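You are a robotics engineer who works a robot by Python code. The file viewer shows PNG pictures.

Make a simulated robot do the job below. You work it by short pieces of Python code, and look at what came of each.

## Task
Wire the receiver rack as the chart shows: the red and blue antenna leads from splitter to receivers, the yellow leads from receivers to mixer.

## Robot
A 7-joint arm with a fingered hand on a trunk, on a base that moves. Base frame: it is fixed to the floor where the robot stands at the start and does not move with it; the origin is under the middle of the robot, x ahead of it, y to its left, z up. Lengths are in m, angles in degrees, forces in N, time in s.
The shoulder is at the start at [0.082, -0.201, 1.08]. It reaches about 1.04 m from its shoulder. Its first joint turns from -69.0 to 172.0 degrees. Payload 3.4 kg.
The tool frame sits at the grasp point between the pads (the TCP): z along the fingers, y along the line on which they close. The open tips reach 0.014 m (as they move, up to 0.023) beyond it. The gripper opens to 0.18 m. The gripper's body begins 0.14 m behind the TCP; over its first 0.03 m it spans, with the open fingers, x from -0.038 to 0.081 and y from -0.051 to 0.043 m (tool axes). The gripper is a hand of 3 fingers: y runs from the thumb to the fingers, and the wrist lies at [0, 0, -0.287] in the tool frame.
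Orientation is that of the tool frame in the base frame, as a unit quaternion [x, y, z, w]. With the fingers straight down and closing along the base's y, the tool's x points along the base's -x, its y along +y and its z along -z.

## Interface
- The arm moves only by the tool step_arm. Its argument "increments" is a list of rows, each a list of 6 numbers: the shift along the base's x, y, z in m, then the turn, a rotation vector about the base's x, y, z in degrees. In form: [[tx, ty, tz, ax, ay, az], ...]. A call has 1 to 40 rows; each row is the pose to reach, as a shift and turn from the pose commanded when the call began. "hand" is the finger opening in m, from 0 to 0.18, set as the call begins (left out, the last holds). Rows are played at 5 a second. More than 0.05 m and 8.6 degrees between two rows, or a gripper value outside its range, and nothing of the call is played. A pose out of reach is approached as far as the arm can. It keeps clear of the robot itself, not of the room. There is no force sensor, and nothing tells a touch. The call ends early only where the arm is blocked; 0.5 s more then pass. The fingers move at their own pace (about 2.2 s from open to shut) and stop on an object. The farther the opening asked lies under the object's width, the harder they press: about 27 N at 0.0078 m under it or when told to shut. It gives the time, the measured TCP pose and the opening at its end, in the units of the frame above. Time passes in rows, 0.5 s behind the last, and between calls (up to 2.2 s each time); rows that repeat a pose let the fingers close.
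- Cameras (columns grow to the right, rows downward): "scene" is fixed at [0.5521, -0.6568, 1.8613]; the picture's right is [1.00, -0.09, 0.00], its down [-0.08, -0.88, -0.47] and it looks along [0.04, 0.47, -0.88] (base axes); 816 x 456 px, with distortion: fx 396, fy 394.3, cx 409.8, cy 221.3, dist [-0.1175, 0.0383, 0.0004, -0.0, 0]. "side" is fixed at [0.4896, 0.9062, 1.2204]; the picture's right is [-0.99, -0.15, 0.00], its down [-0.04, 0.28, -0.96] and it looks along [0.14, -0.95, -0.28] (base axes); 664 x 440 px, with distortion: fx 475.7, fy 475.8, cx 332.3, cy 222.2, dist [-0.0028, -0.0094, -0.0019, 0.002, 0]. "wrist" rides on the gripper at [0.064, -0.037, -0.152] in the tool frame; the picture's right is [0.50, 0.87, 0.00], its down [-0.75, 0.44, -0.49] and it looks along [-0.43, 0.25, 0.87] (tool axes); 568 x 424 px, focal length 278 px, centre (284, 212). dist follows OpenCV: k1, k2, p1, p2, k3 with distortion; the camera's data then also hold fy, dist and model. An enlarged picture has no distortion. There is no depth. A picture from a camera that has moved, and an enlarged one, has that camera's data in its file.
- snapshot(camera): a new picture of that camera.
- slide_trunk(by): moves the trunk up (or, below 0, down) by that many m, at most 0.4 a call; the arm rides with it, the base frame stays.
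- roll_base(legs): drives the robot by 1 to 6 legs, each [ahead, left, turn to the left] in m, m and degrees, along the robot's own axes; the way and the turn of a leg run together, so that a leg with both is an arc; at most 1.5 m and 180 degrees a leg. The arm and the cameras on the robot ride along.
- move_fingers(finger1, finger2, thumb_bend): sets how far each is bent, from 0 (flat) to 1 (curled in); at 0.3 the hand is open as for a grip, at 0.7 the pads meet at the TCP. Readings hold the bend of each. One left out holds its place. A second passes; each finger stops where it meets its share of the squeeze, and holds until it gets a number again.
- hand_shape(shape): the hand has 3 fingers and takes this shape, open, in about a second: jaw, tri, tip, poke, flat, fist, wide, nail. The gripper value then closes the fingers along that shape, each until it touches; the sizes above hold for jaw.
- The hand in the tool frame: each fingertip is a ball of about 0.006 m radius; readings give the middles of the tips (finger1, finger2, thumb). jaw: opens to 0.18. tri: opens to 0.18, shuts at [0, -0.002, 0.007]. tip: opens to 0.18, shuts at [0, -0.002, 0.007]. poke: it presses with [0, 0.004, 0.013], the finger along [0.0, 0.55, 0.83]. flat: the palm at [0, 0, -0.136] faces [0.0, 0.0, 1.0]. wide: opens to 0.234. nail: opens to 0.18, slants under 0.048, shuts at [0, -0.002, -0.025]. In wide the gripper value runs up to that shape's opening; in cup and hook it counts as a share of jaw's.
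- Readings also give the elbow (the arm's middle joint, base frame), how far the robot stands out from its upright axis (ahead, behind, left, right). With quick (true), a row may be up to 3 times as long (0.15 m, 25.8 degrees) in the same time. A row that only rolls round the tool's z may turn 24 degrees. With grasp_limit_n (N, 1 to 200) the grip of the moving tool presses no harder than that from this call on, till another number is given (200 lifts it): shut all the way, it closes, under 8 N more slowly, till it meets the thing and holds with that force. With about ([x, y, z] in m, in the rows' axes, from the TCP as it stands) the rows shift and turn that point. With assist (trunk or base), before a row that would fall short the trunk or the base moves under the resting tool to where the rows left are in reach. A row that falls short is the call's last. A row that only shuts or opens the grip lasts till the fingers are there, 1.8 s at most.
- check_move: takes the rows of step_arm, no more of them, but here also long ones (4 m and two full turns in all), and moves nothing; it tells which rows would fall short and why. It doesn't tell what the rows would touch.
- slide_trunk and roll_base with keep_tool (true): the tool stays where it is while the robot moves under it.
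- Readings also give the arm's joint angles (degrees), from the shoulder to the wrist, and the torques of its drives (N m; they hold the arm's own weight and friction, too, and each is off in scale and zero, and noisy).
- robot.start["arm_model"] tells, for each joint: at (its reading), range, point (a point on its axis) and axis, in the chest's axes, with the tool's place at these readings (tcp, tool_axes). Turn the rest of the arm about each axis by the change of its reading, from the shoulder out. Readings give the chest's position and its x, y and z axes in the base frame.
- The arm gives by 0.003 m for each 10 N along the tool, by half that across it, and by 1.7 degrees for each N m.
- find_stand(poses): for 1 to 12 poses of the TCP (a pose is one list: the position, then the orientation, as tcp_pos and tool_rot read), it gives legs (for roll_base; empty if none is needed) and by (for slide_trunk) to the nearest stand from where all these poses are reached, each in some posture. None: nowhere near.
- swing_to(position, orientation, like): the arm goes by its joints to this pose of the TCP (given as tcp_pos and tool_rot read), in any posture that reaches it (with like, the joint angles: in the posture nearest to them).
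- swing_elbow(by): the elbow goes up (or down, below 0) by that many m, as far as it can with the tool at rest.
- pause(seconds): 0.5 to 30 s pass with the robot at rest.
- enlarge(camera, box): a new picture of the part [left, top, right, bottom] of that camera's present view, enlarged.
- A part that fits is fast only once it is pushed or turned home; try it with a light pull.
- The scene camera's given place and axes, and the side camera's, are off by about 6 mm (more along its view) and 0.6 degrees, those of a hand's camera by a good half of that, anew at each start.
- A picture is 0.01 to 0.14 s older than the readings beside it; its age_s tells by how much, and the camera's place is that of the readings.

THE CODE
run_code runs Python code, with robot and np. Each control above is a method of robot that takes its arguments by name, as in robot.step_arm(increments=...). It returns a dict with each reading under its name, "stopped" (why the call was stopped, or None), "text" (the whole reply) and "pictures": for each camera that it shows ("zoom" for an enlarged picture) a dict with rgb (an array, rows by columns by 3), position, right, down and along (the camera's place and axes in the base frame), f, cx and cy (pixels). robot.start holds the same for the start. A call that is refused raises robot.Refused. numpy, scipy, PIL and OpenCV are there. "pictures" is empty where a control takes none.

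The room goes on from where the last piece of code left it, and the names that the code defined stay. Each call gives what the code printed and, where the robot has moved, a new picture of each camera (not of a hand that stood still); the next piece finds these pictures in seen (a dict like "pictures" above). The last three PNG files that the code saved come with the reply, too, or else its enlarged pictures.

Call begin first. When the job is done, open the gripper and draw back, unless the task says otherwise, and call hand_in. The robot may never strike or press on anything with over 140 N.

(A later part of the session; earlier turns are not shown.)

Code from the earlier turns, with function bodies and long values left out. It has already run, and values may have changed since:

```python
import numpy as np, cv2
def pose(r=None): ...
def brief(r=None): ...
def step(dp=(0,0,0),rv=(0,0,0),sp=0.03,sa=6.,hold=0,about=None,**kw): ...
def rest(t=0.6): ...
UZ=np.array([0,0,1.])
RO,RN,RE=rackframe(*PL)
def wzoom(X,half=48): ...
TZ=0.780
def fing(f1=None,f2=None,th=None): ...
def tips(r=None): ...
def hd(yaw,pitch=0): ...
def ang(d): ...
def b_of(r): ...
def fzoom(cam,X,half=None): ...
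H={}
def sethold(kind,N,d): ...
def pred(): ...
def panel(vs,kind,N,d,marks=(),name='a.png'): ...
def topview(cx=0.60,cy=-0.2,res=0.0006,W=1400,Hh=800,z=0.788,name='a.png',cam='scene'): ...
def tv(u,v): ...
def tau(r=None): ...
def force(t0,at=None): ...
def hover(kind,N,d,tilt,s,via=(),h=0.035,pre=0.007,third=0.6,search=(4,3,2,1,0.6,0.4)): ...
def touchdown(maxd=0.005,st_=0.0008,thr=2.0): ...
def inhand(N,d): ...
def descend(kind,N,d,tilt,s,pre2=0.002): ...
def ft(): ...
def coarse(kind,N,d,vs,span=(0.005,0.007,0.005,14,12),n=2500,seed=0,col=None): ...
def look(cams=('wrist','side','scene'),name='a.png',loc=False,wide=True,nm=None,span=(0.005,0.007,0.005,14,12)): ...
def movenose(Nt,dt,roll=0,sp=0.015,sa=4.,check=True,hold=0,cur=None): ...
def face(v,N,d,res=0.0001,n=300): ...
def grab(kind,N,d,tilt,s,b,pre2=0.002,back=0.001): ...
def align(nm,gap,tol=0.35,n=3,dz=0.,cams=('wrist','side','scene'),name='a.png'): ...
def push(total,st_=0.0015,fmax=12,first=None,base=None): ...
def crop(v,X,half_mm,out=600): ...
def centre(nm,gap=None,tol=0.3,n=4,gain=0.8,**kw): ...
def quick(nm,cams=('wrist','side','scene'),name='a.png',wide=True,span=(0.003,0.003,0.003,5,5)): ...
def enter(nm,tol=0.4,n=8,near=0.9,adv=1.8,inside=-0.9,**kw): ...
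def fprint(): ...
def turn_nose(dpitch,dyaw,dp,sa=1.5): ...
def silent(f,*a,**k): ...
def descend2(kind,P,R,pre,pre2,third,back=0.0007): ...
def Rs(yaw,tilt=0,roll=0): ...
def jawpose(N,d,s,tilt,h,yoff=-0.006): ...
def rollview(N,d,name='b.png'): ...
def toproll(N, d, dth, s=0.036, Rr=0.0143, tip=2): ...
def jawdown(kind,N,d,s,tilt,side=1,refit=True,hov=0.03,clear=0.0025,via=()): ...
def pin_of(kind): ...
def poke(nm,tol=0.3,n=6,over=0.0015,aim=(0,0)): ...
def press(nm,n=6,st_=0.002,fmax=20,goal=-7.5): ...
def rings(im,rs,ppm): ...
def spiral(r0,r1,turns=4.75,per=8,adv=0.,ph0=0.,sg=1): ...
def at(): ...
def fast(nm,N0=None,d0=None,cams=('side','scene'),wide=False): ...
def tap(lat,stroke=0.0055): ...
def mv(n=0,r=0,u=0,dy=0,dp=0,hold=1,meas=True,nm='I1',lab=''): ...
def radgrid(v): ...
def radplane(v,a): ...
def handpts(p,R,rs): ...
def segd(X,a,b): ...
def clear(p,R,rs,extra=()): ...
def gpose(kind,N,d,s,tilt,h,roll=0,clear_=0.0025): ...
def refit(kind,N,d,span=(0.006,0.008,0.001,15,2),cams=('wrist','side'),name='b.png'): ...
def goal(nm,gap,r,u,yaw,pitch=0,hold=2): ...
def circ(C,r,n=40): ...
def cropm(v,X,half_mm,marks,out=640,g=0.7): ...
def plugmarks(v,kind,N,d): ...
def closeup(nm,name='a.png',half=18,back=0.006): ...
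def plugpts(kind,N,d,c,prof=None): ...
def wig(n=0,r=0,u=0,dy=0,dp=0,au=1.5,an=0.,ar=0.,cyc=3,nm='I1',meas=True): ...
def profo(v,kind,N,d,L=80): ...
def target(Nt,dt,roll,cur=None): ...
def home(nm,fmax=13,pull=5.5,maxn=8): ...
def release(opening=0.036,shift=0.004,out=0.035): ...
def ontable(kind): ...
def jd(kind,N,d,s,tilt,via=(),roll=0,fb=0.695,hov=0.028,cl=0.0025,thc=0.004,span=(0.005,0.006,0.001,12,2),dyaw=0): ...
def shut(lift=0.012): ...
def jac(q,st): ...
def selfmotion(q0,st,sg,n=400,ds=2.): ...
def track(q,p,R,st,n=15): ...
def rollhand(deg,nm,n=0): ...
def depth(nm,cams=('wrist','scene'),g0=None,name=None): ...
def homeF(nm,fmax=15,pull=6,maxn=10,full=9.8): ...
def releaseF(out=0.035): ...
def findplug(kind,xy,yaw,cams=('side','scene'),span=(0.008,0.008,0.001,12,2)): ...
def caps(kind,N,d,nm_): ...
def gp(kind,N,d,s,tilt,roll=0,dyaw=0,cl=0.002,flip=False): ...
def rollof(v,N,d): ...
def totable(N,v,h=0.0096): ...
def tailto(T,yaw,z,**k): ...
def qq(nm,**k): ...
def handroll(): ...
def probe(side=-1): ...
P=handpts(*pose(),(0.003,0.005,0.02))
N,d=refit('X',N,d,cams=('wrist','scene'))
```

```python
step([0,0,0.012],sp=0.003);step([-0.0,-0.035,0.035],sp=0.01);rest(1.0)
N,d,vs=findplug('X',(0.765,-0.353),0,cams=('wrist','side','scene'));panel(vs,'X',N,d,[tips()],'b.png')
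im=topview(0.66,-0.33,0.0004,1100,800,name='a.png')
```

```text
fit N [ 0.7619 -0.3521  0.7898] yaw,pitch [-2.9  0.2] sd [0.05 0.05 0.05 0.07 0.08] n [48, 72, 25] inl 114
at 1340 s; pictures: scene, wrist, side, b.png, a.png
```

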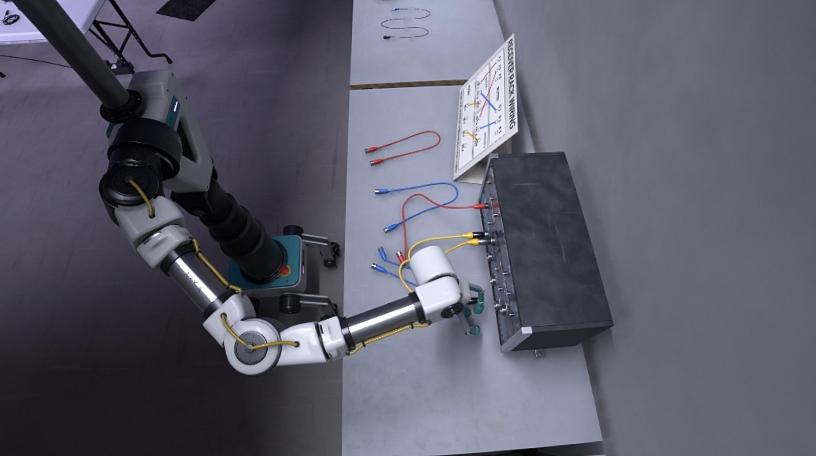

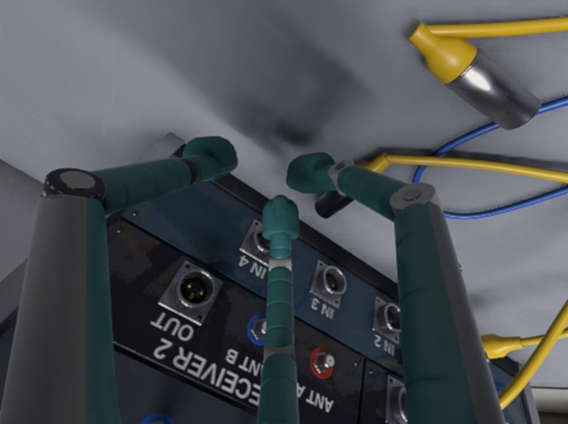

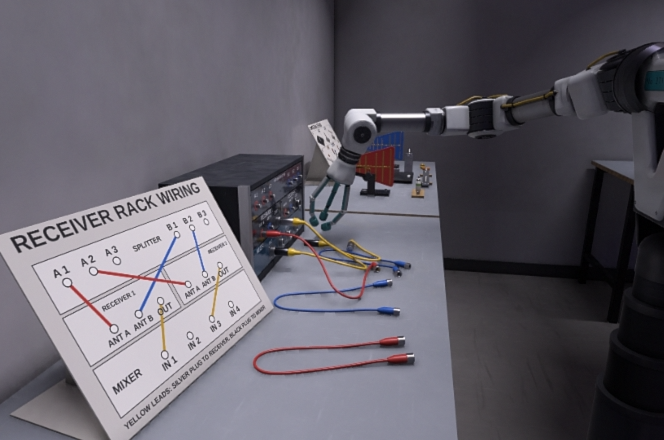

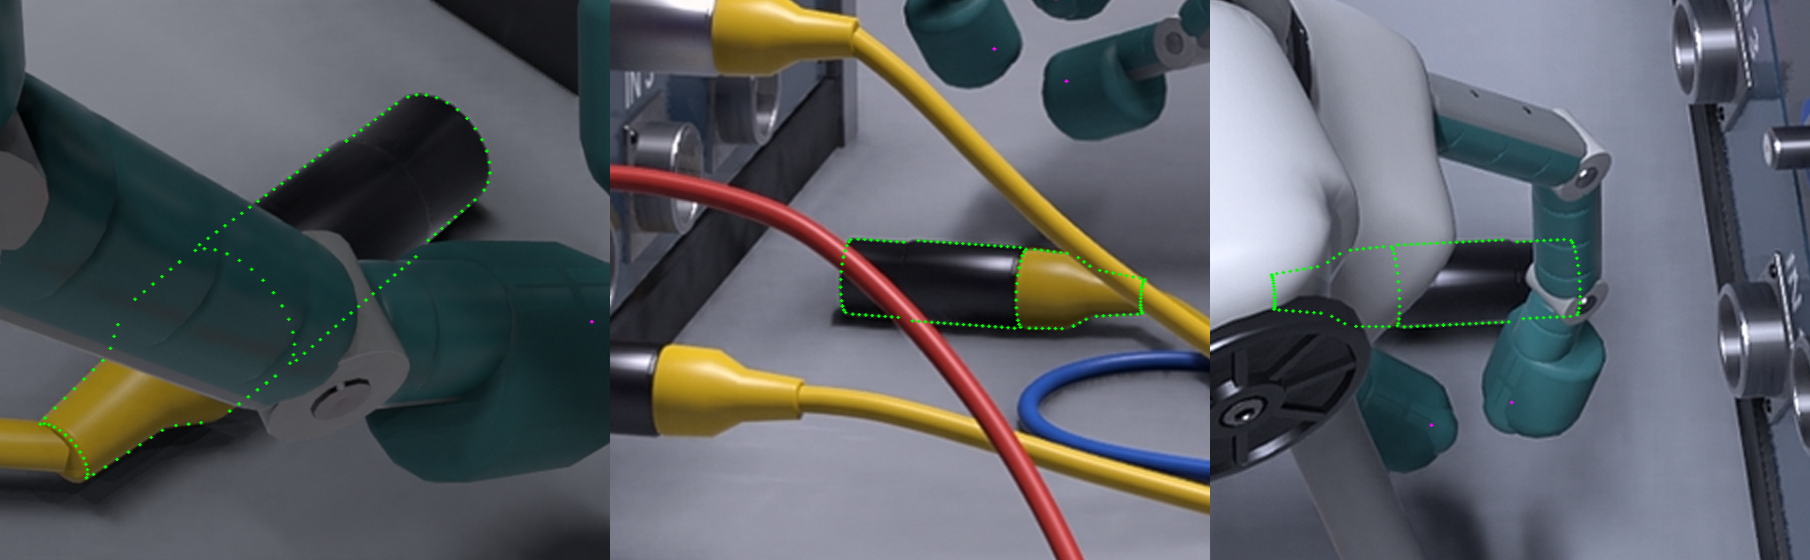

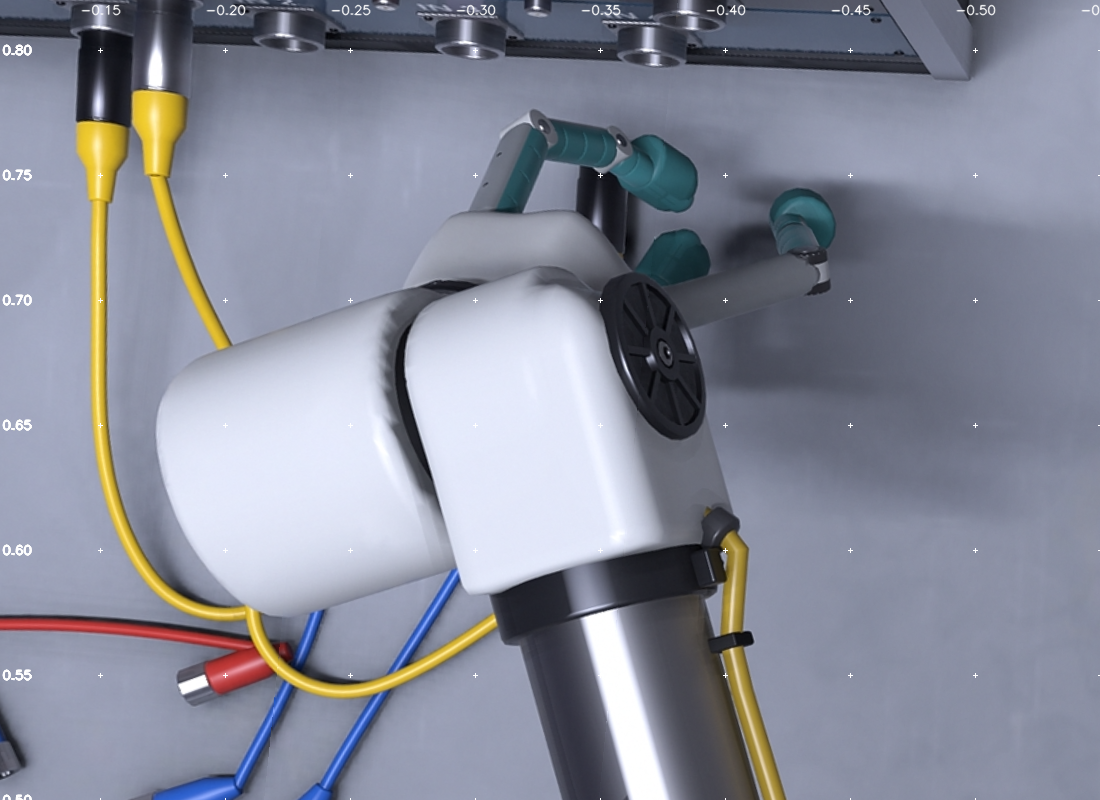

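```python
Y0=N.copy()
r=jd('X',N,d,0.040,23,roll=0,fb=0.685,hov=0.025)
```

```text
t 1343.0 tcp [0.7182, -0.3366, 0.8247] q [65.0, 49.7, -63.4, 73.3, -117.9, 68.4, 114.4] bend [0.68, 0.68, 0.57] stopped None
fit N [ 0.7611 -0.3517  0.7919] yaw,pitch [-2.8  0.1] sd [0.29 0.05 0.23 0.06 0.18] n [82] inl 85
down 4.8 F [-0.7  0.2  2.2] tips h [ 7.9 15.7 12.3]
fit N [ 0.7615 -0.3516  0.7908] yaw,pitch [-2.8  0.4] sd [0.36 0.06 0.24 0.08 0.18] n [68] inl 68
  tips (s,left,up) f1 [49.6, 20.4, -1.8] f2 [33.2, 20.1, 5.1] th [41.1, -20.4, 1.8] rel tilt 22.8 t 1349.5
at 1349 s; pictures: scene, wrist, side, b.png, a.png
```

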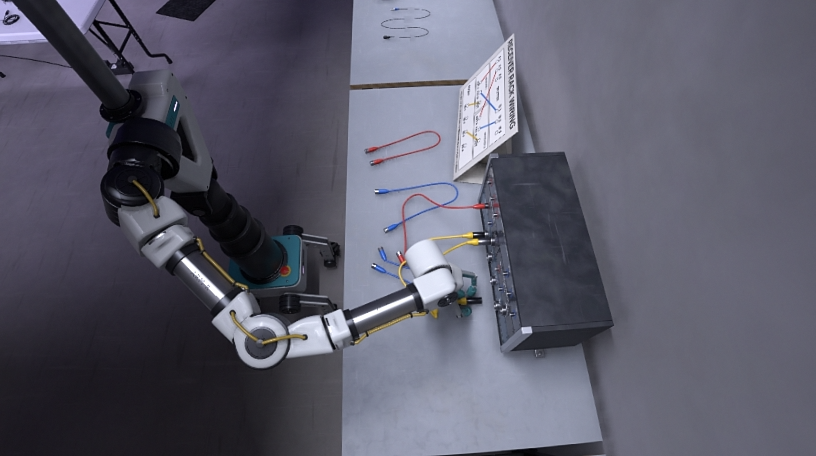

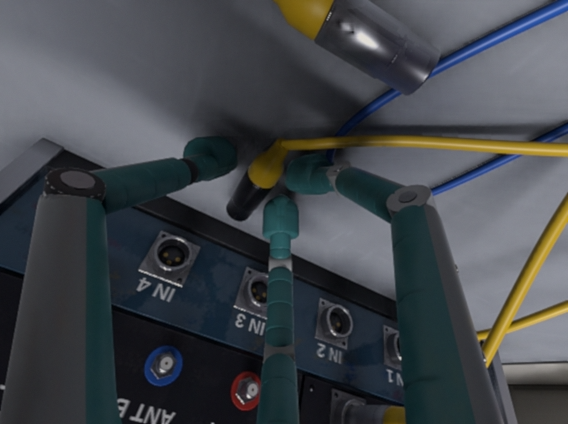

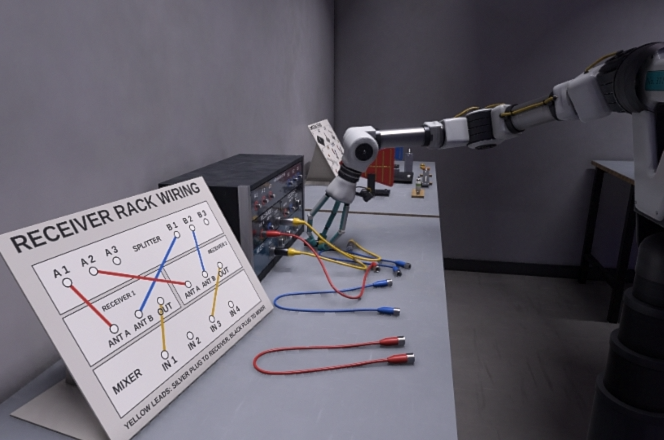

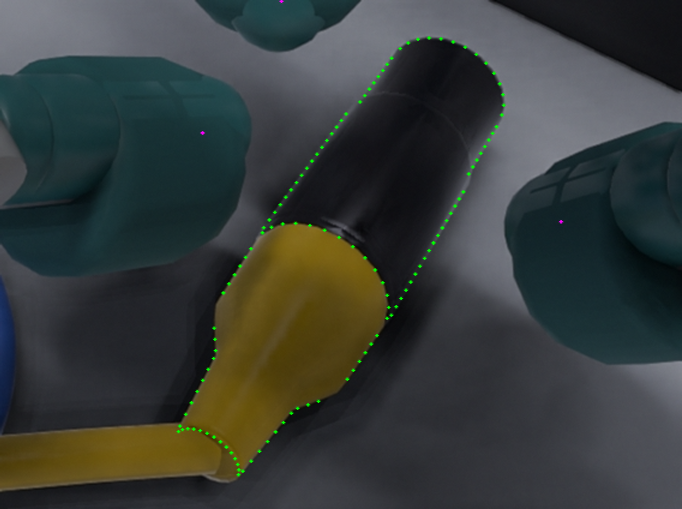

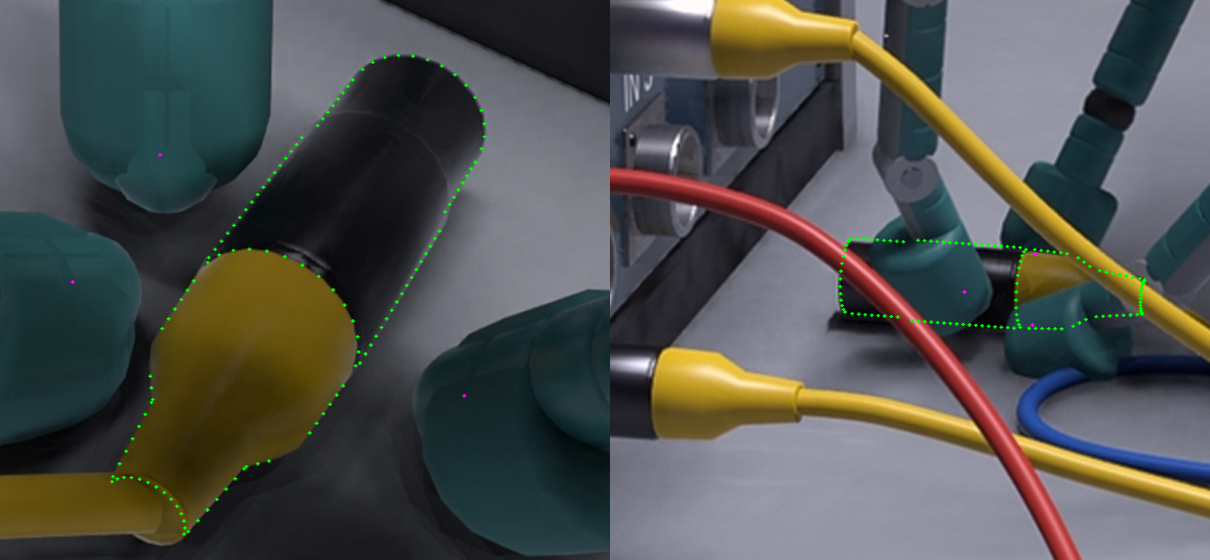

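```python
N,d=r;Ns=N.copy();lat=np.cross(d,UZ)
step([0,0,0.0008]);step(lat*0.020,sp=0.0012,hold=2)
N,d=refit('X',N+lat*0.016,d,cams=('wrist',),span=(0.003,0.005,0.001,8,1));print((N-d*0.03-(Ns-r[1]*0.03))@lat*1e3);inhand(N,d)
step(lat*0.0185,sp=0.0012,hold=2)
N,d=refit('X',N+lat*0.0185,d,cams=('wrist','side'),span=(0.003,0.005,0.001,8,1));print((N-d*0.03-(Ns-r[1]*0.03))@lat*1e3);inhand(N,d);sethold('X',N,d)
```

```text
fit N [ 0.7592 -0.3702  0.7905] yaw,pitch [-4.3  0.1] sd [0.39 0.06 0.26 0.08 0.2 ] n [75] inl 75
17.9412820278139
  tips (s,left,up) f1 [47.3, 15.5, -2.7] f2 [31.0, 15.9, 4.9] th [38.0, -24.8, 1.7] rel tilt 23.0 t 1354.9
fit N [ 0.7556 -0.3918  0.7899] yaw,pitch [-9.9  0.4] sd [0.06 0.06 0.1  0.08 0.12] n [67, 22] inl 85
36.738951618610784
  tips (s,left,up) f1 [47.3, 16.2, -1.7] f2 [31.2, 17.1, 5.6] th [34.0, -24.1, 2.3] rel tilt 22.6 t 1359.0
at 1359 s; pictures: scene, wrist, side, b.png
```

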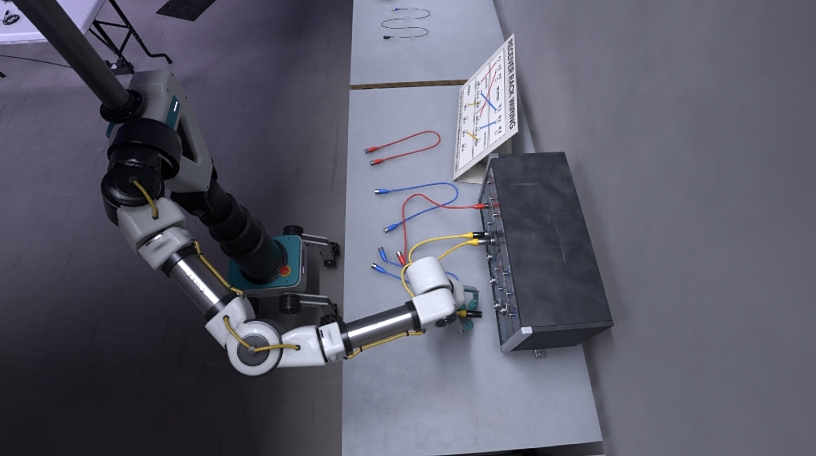

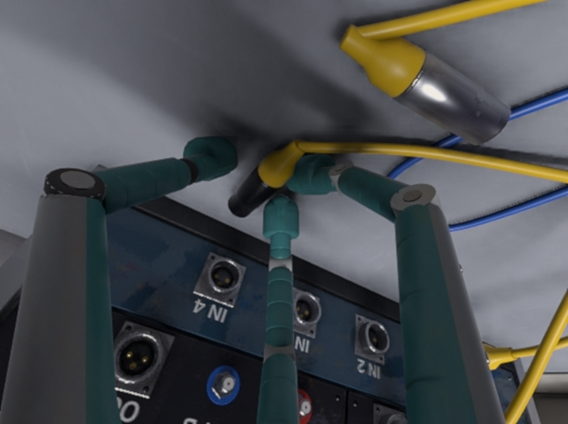

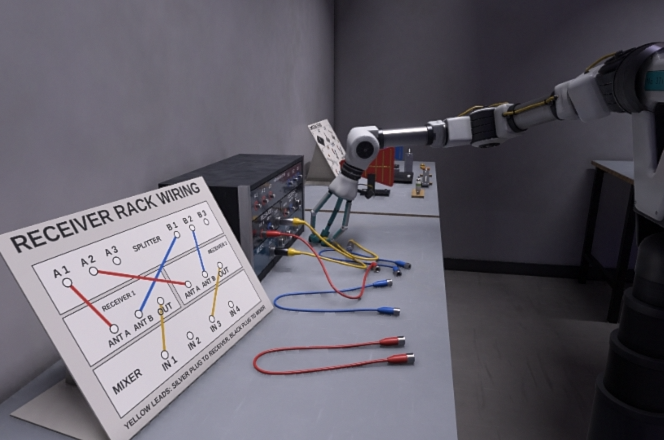

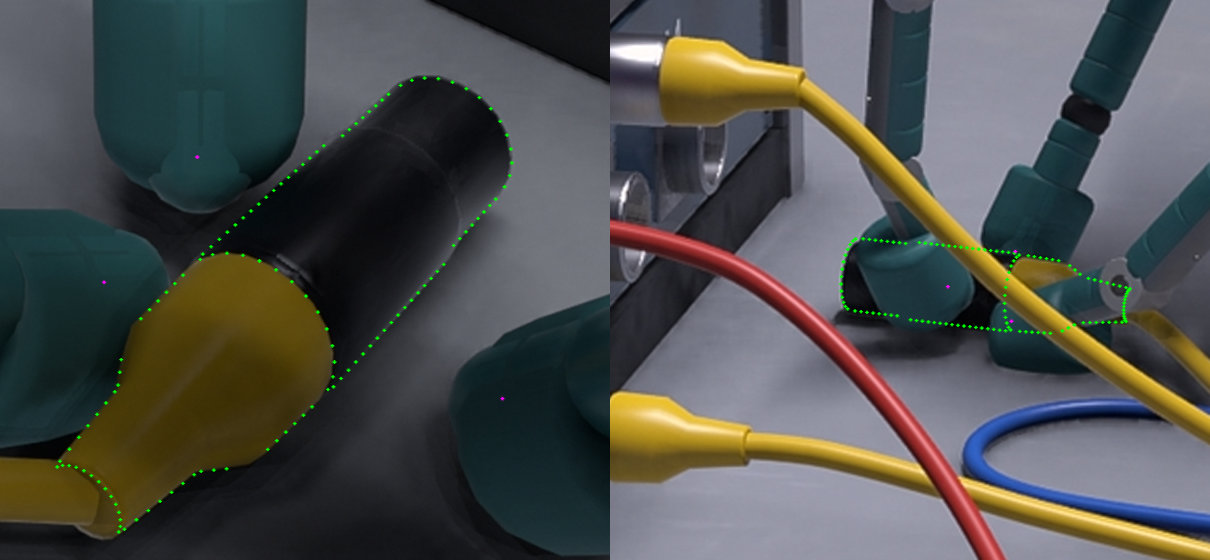

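```python
step(-d*0.003,[0,0,-6],sp=0.002,sa=2,about=tips()[0]-pose()[0],hold=1);rest()
N,d=refit('X',N,d,cams=('wrist',),span=(0.003,0.005,0.001,8,1));inhand(N,d);sethold('X',N,d)
N,d=shut()
```

```text
fit N [ 0.7523 -0.395   0.7895] yaw,pitch [-12.1   0.2] sd [0.38 0.06 0.26 0.08 0.2 ] n [76] inl 77
  tips (s,left,up) f1 [46.8, 17.2, -2.0] f2 [29.7, 17.4, 5.7] th [35.4, -23.5, 2.5] rel tilt 22.7 t 1361.1
  t 1363.1 [0.71, 0.71, 0.61] [[3.0, 3.3, 7.5], [-3.0, 1.9, 7.2], [-0.3, -21.5, 5.2]] pair 25.1 h [ 9.8 12.4 13.2]
fit N [ 0.7487 -0.3942  0.8044] yaw,pitch [-13.7   0.1] sd [0.39 0.06 0.25 0.08 0.25] n [48] inl 53
  tips (s,left,up) f1 [39.6, 14.7, -1.3] f2 [34.1, 13.7, 1.3] th [35.3, -9.9, 2.1] rel tilt 22.9 t 1365.2
  t 1365.2 [0.71, 0.71, 0.61] [[3.0, 3.3, 7.5], [-3.0, 1.9, 7.2], [-0.3, -21.5, 5.2]] pair 25.1 h [23.1 25.7 26.5]
at 1365 s; pictures: scene, wrist, side, b.png, a.png
```

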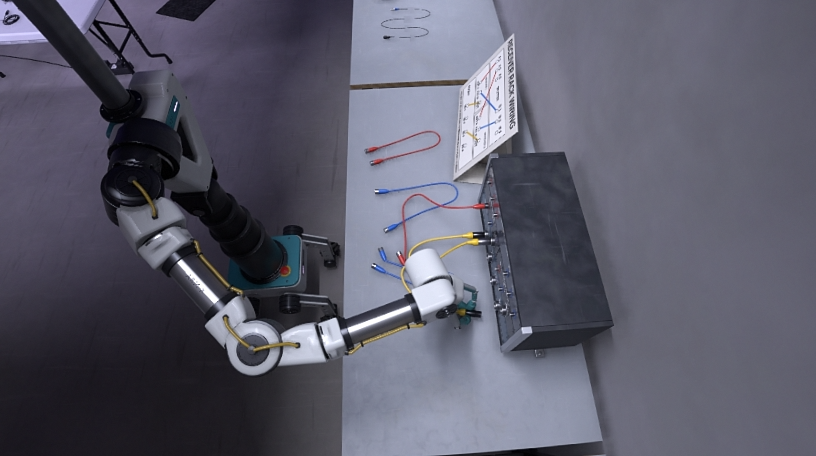

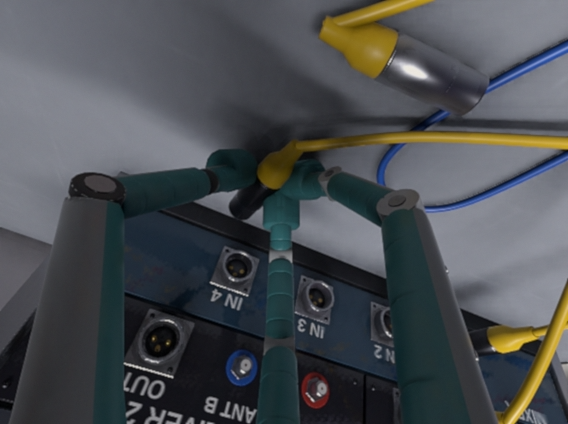

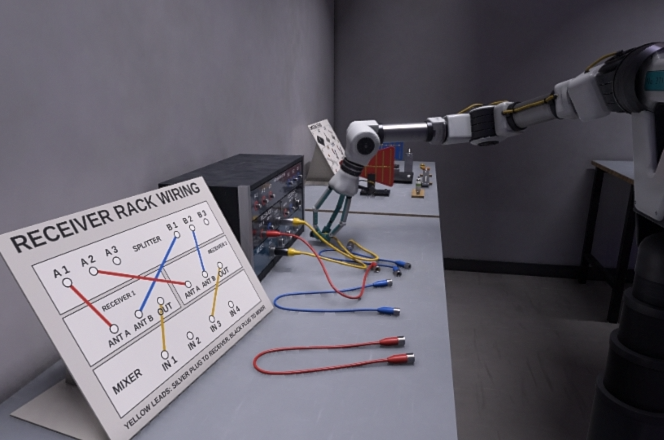

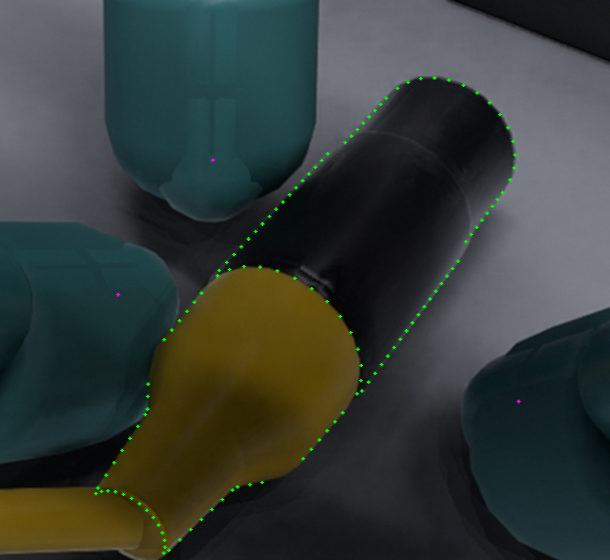

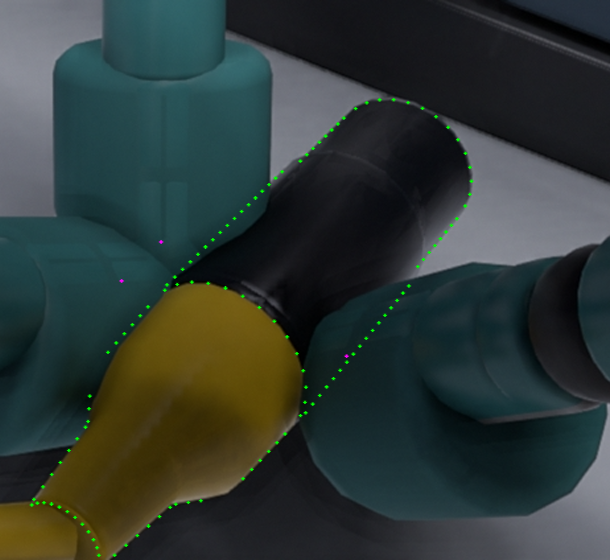

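```python
tailto((0.675,-0.378),-5,0.83,sp=0.01)
tailto((0.675,-0.378),75,0.848,sp=0.01,sa=5,hold=1);rest();brief()
N,d=look(cams=('wrist','side'),wide=True,span=(0.003,0.003,0.003,5,5))
H['blk']=True;v=fzoom('side',N);print('roll',rollof(v,N,d),'hand',handroll());rollview(N,d,'b.png')
```

```text
t 1371.4 tcp [0.6728, -0.3413, 0.8565] q [67.6, 48.0, -60.2, 50.5, -86.9, 84.1, 6.8] bend [0.71, 0.71, 0.61] stopped None
fit N [ 0.6932 -0.3039  0.8481] yaw,pitch [75.   0.7] sd [0.06 0.09 0.06 0.07 0.11] n [43, 28] inl 64
  tips (s,left,up) f1 [41.5, 13.3, 0.9] f2 [36.0, 12.4, 3.4] th [37.2, -11.2, 4.3] rel tilt 22.1 t 1371.4
roll 154 hand -0.1
at 1371 s; pictures: scene, wrist, side, a.png, b.png
```

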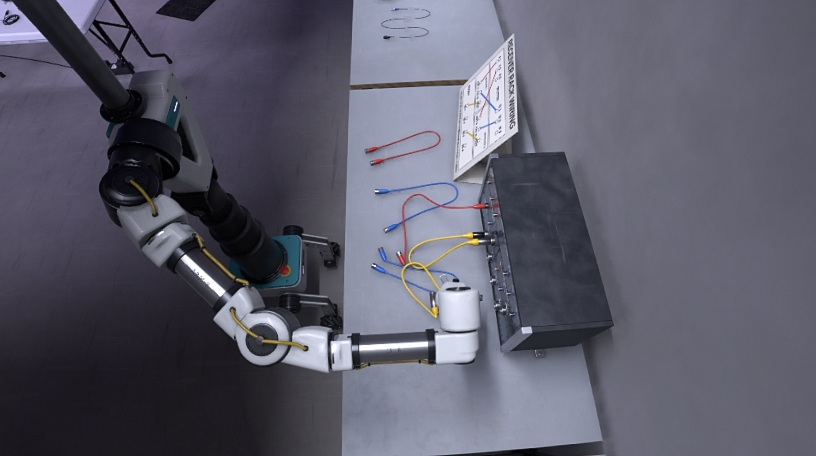

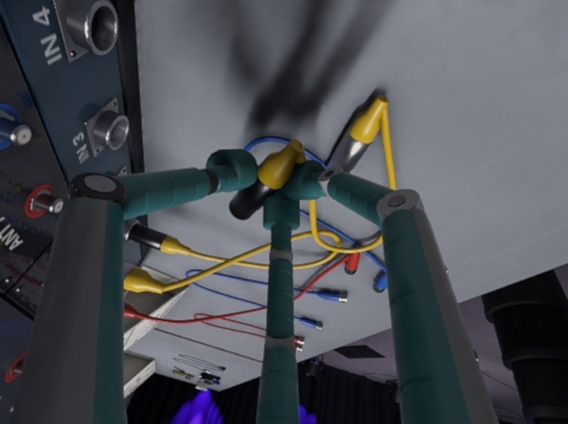

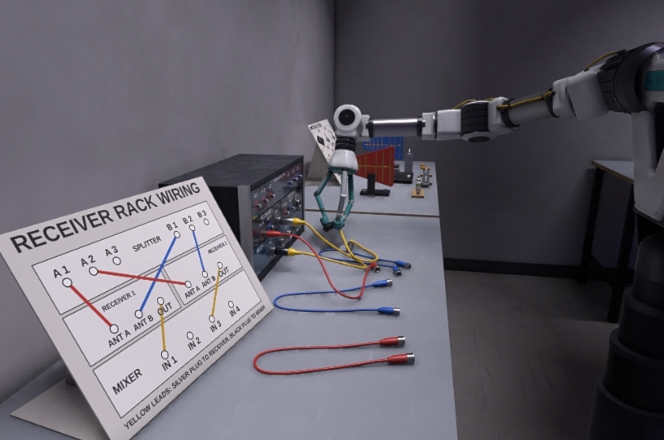

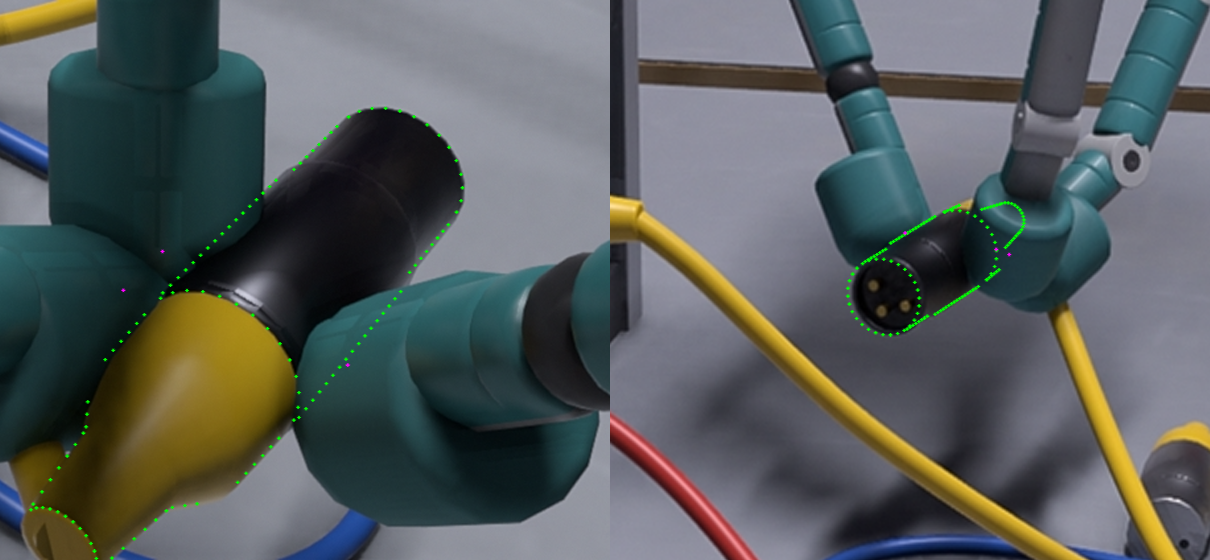

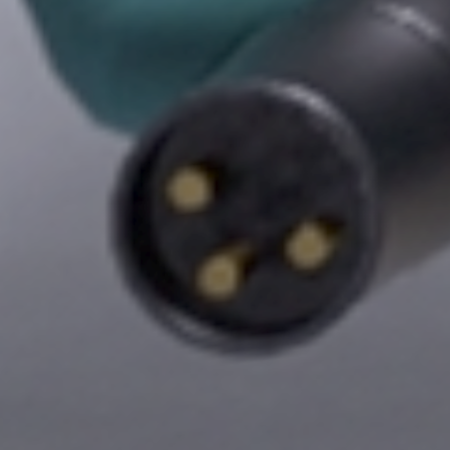

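```python
tailto((0.675,-0.378),-3,0.83,sp=0.01,sa=5)
movenose(np.array([0.765,-0.395,0.80]),hd(-3),sp=0.006,hold=1);rest()
touchdown(0.014);step([0,0,0.0008],hold=1)
N,d=pred();print('plug h',N[2]-TZ);N[2]=TZ+0.0096;Ns,ds=N.copy(),d.copy()
N,d=refit('X',N,d,cams=('wrist','side'),span=(0.003,0.003,0.001,4,1));Ns,ds=N.copy(),d.copy();lat=np.cross(UZ,d)
fing(0.69,0.69,0.57);ft();step([0,0,0.001]);rest()
def rolled():
    global N,d
    N,d=silent(refit,'X',N,d,cams=('wrist','side'),span=(0.003,0.007,0.001,8,1));x=((N-d*0.03)-(Ns-ds*0.03))@lat*1e3;print('left',round(x,1),'deg',round(np.degrees(x/9.6)),'heading',round(ang(d)[0],1),end=' ');inhand(N,d);return x
rolled()
step(lat*0.006,sp=0.002,hold=3);rolled()
```

```text
down 13.6 F [-0.6 -0.   2.7] tips h [ 9.8 12.4 13.2]
plug h 0.008690265100310235
fit N [ 0.7661 -0.3946  0.7891] yaw,pitch [-2.9  0.4] sd [0.11 0.06 0.14 0.08 0.17] n [41, 17] inl 53
  t 1388.2 [0.68, 0.69, 0.56] [[8.0, 4.8, 8.5], [-6.3, 3.9, 7.2], [-0.2, -33.6, 5.8]] pair 39.4 h [ 6.7 13.3 12.2]
left -6.0 deg -36 heading -16.0   tips (s,left,up) f1 [46.1, 17.0, -0.7] f2 [34.6, 21.2, 3.5] th [26.5, -20.2, -0.1] rel tilt 20.4 t 1389.9
left -0.4 deg -3 heading -16.1   tips (s,left,up) f1 [46.2, 15.3, -2.3] f2 [34.8, 19.5, 1.9] th [26.6, -21.9, -1.6] rel tilt 20.8 t 1391.5
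at 1392 s; pictures: scene, wrist, side, b.png
```

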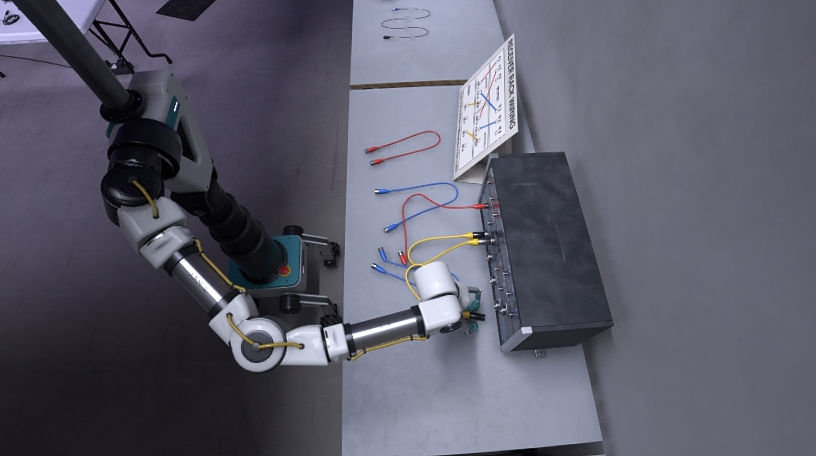

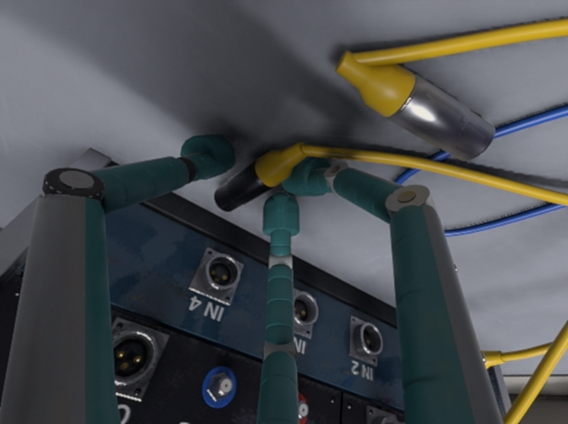

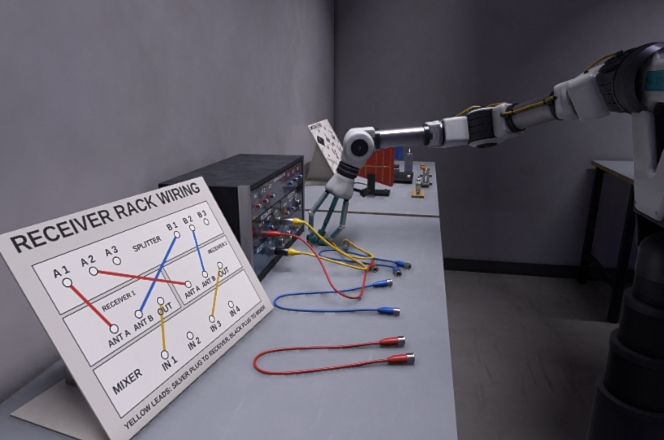

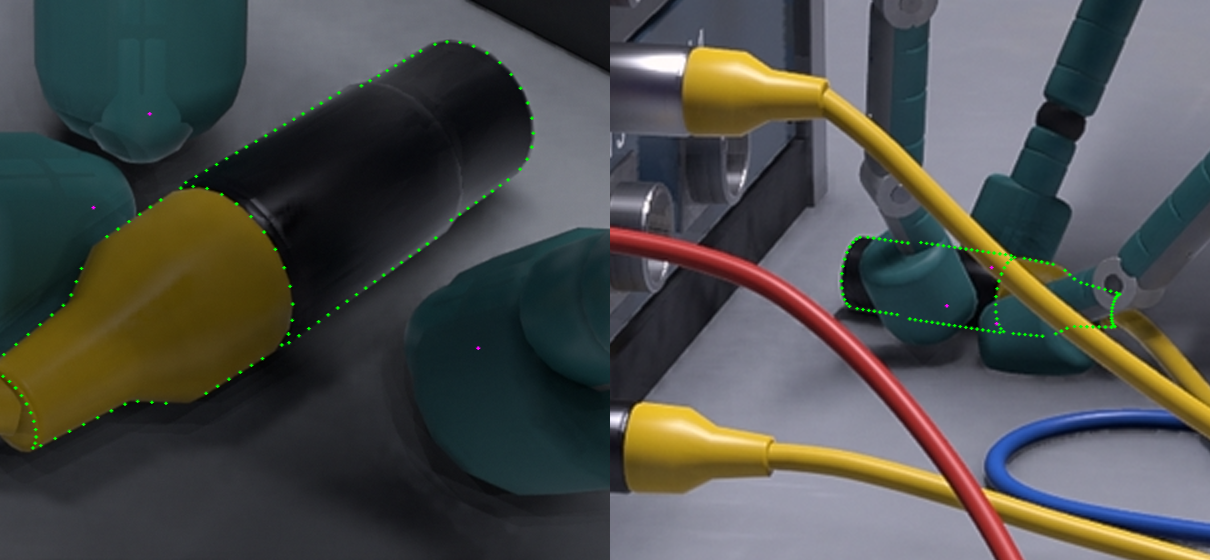

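```python
for k in range(4):
    step(lat*0.006,sp=0.002,hold=3);N=N+lat*0.005;x=rolled()
    if x>21.5: break
```

```text
left 1.1 deg 7 heading -15.8   tips (s,left,up) f1 [48.9, 22.4, 0.5] f2 [37.3, 25.1, 4.7] th [29.3, -16.3, 1.0] rel tilt 19.9 t 1393.2
left 4.1 deg 24 heading -15.6   tips (s,left,up) f1 [48.6, 24.1, 0.1] f2 [37.0, 26.7, 4.3] th [29.2, -14.7, 0.7] rel tilt 20.3 t 1394.9
left 10.8 deg 65 heading -13.6   tips (s,left,up) f1 [47.4, 25.6, -0.2] f2 [35.7, 27.8, 4.1] th [29.3, -13.9, 0.6] rel tilt 20.9 t 1396.6
left 16.6 deg 99 heading -9.2   tips (s,left,up) f1 [47.2, 26.7, -1.7] f2 [33.8, 28.0, 3.9] th [30.7, -14.1, 0.3] rel tilt 21.1 t 1398.3
at 1398 s; pictures: scene, wrist, side, b.png
```

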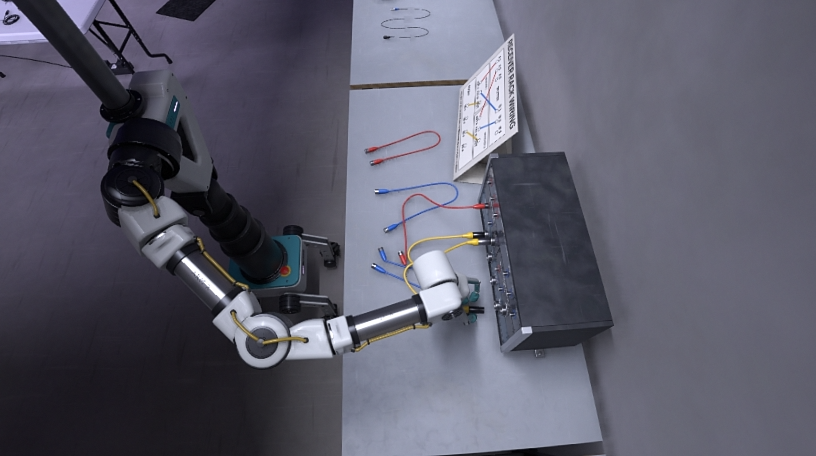

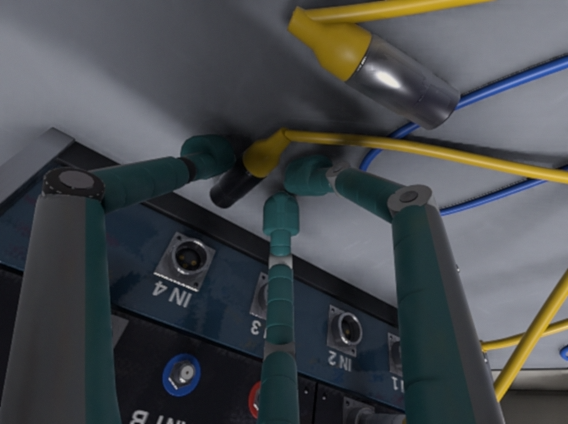

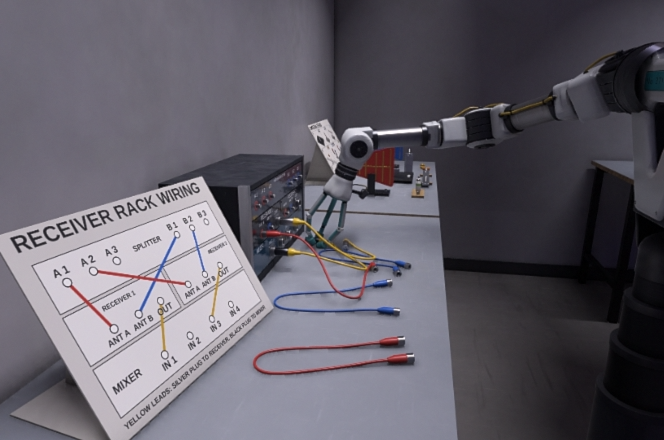

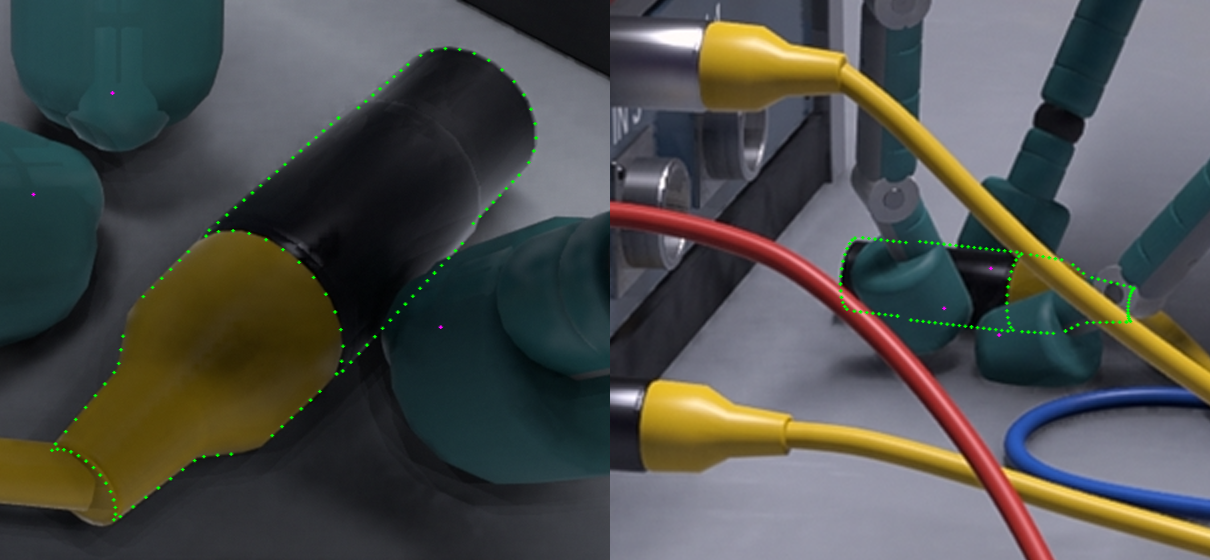

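```python
step(-lat*0.002,sp=0.002);rolled();Ns,ds=N.copy(),d.copy();lat=np.cross(UZ,d)
N=toproll(N,d,-120,s=0.032)
rolled();panel([wzoom(N-d*0.035,80),fzoom('side',N-d*0.03)],'X',N,d,[tips()],'a.png')
```

```text
left 16.5 deg 98 heading -8.9   tips (s,left,up) f1 [44.6, 24.5, -2.8] f2 [32.1, 26.7, 2.2] th [29.2, -15.4, -1.3] rel tilt 21.6 t 1399.1
left 9.4 deg 56 heading -8.7   tips (s,left,up) f1 [49.0, 63.8, 15.8] f2 [36.2, 64.7, 20.5] th [33.3, 22.6, 17.0] rel tilt 21.1 t 1405.8
at 1406 s; pictures: scene, wrist, side, b.png, a.png
```

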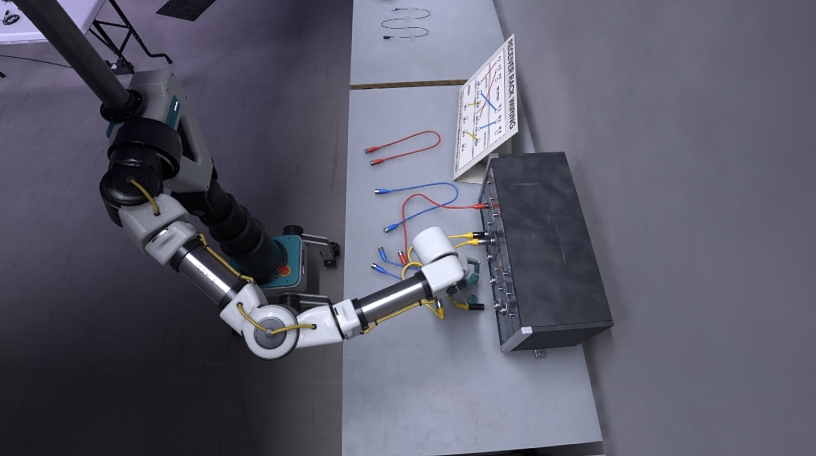

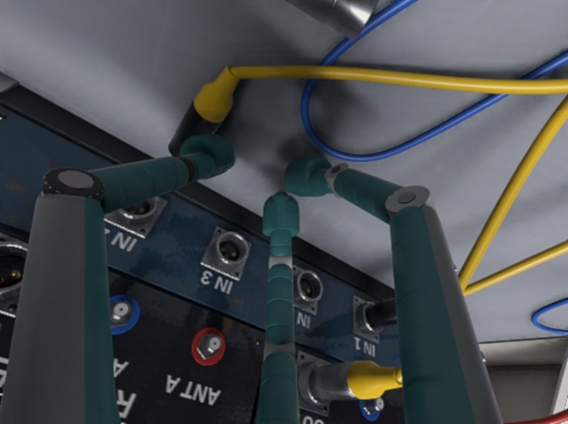

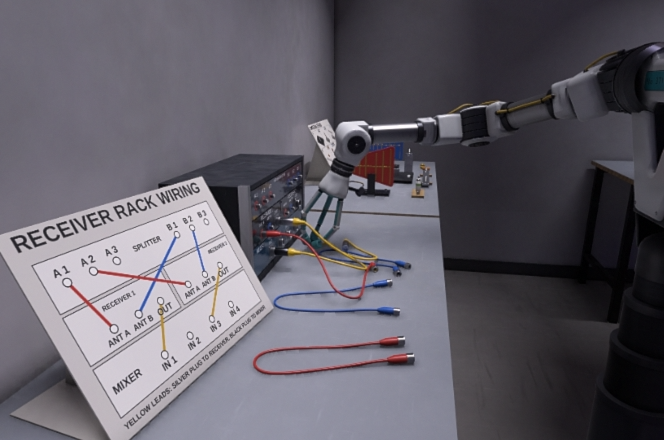

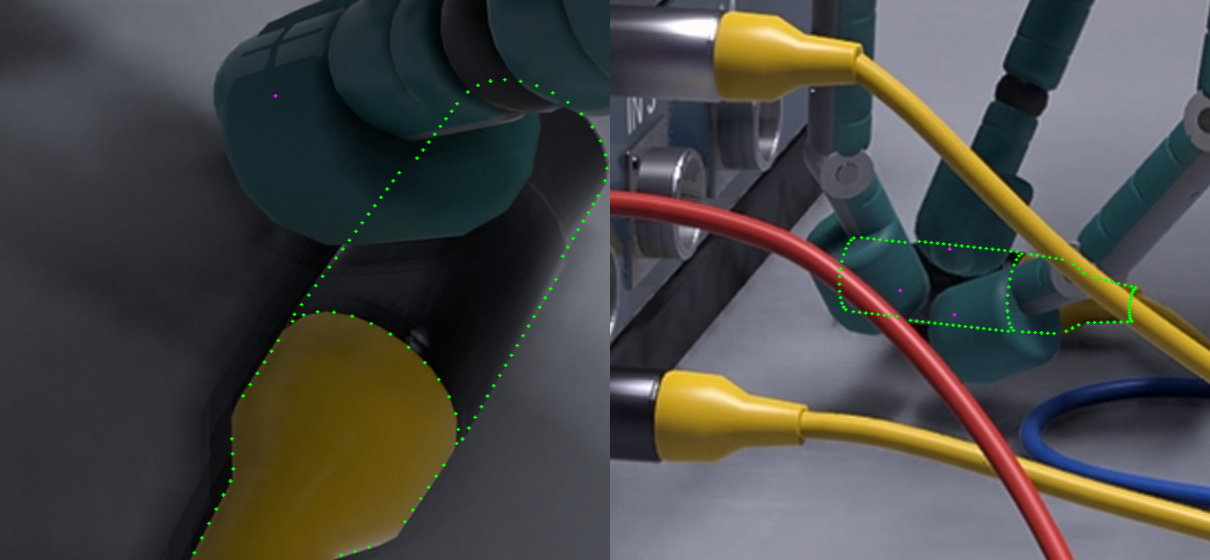

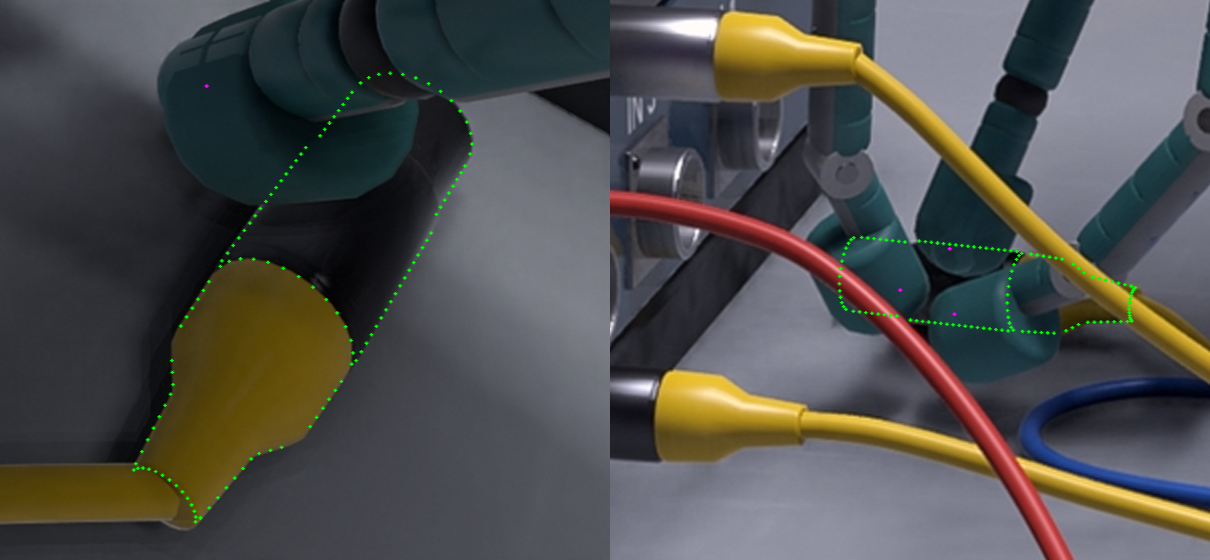

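```python
step([0,0,0.006],sp=0.003);step(-lat*0.036,sp=0.008,hold=1);rolled()
N0_=N.copy();N=toproll(N,d,-125,s=0.032);N=N0_+lat*0.012
x=rolled()
step([0,0,0.012],sp=0.004);step(-lat*0.04,sp=0.01,hold=1);rest(1);x=rolled()
```

```text
left 8.9 deg 53 heading -9.2   tips (s,left,up) f1 [49.6, 28.5, 22.9] f2 [36.8, 29.5, 27.6] th [33.5, -12.6, 24.1] rel tilt 21.3 t 1408.3
left 28.0 deg 167 heading -8.3   tips (s,left,up) f1 [49.5, 55.6, 15.5] f2 [36.7, 56.4, 20.2] th [35.1, 13.9, 18.1] rel tilt 21.2 t 1414.9
left 28.4 deg 170 heading -8.5   tips (s,left,up) f1 [49.7, 16.0, 26.9] f2 [37.0, 16.8, 31.7] th [35.3, -25.7, 29.6] rel tilt 21.7 t 1418.8
at 1419 s; pictures: scene, wrist, side, b.png
```

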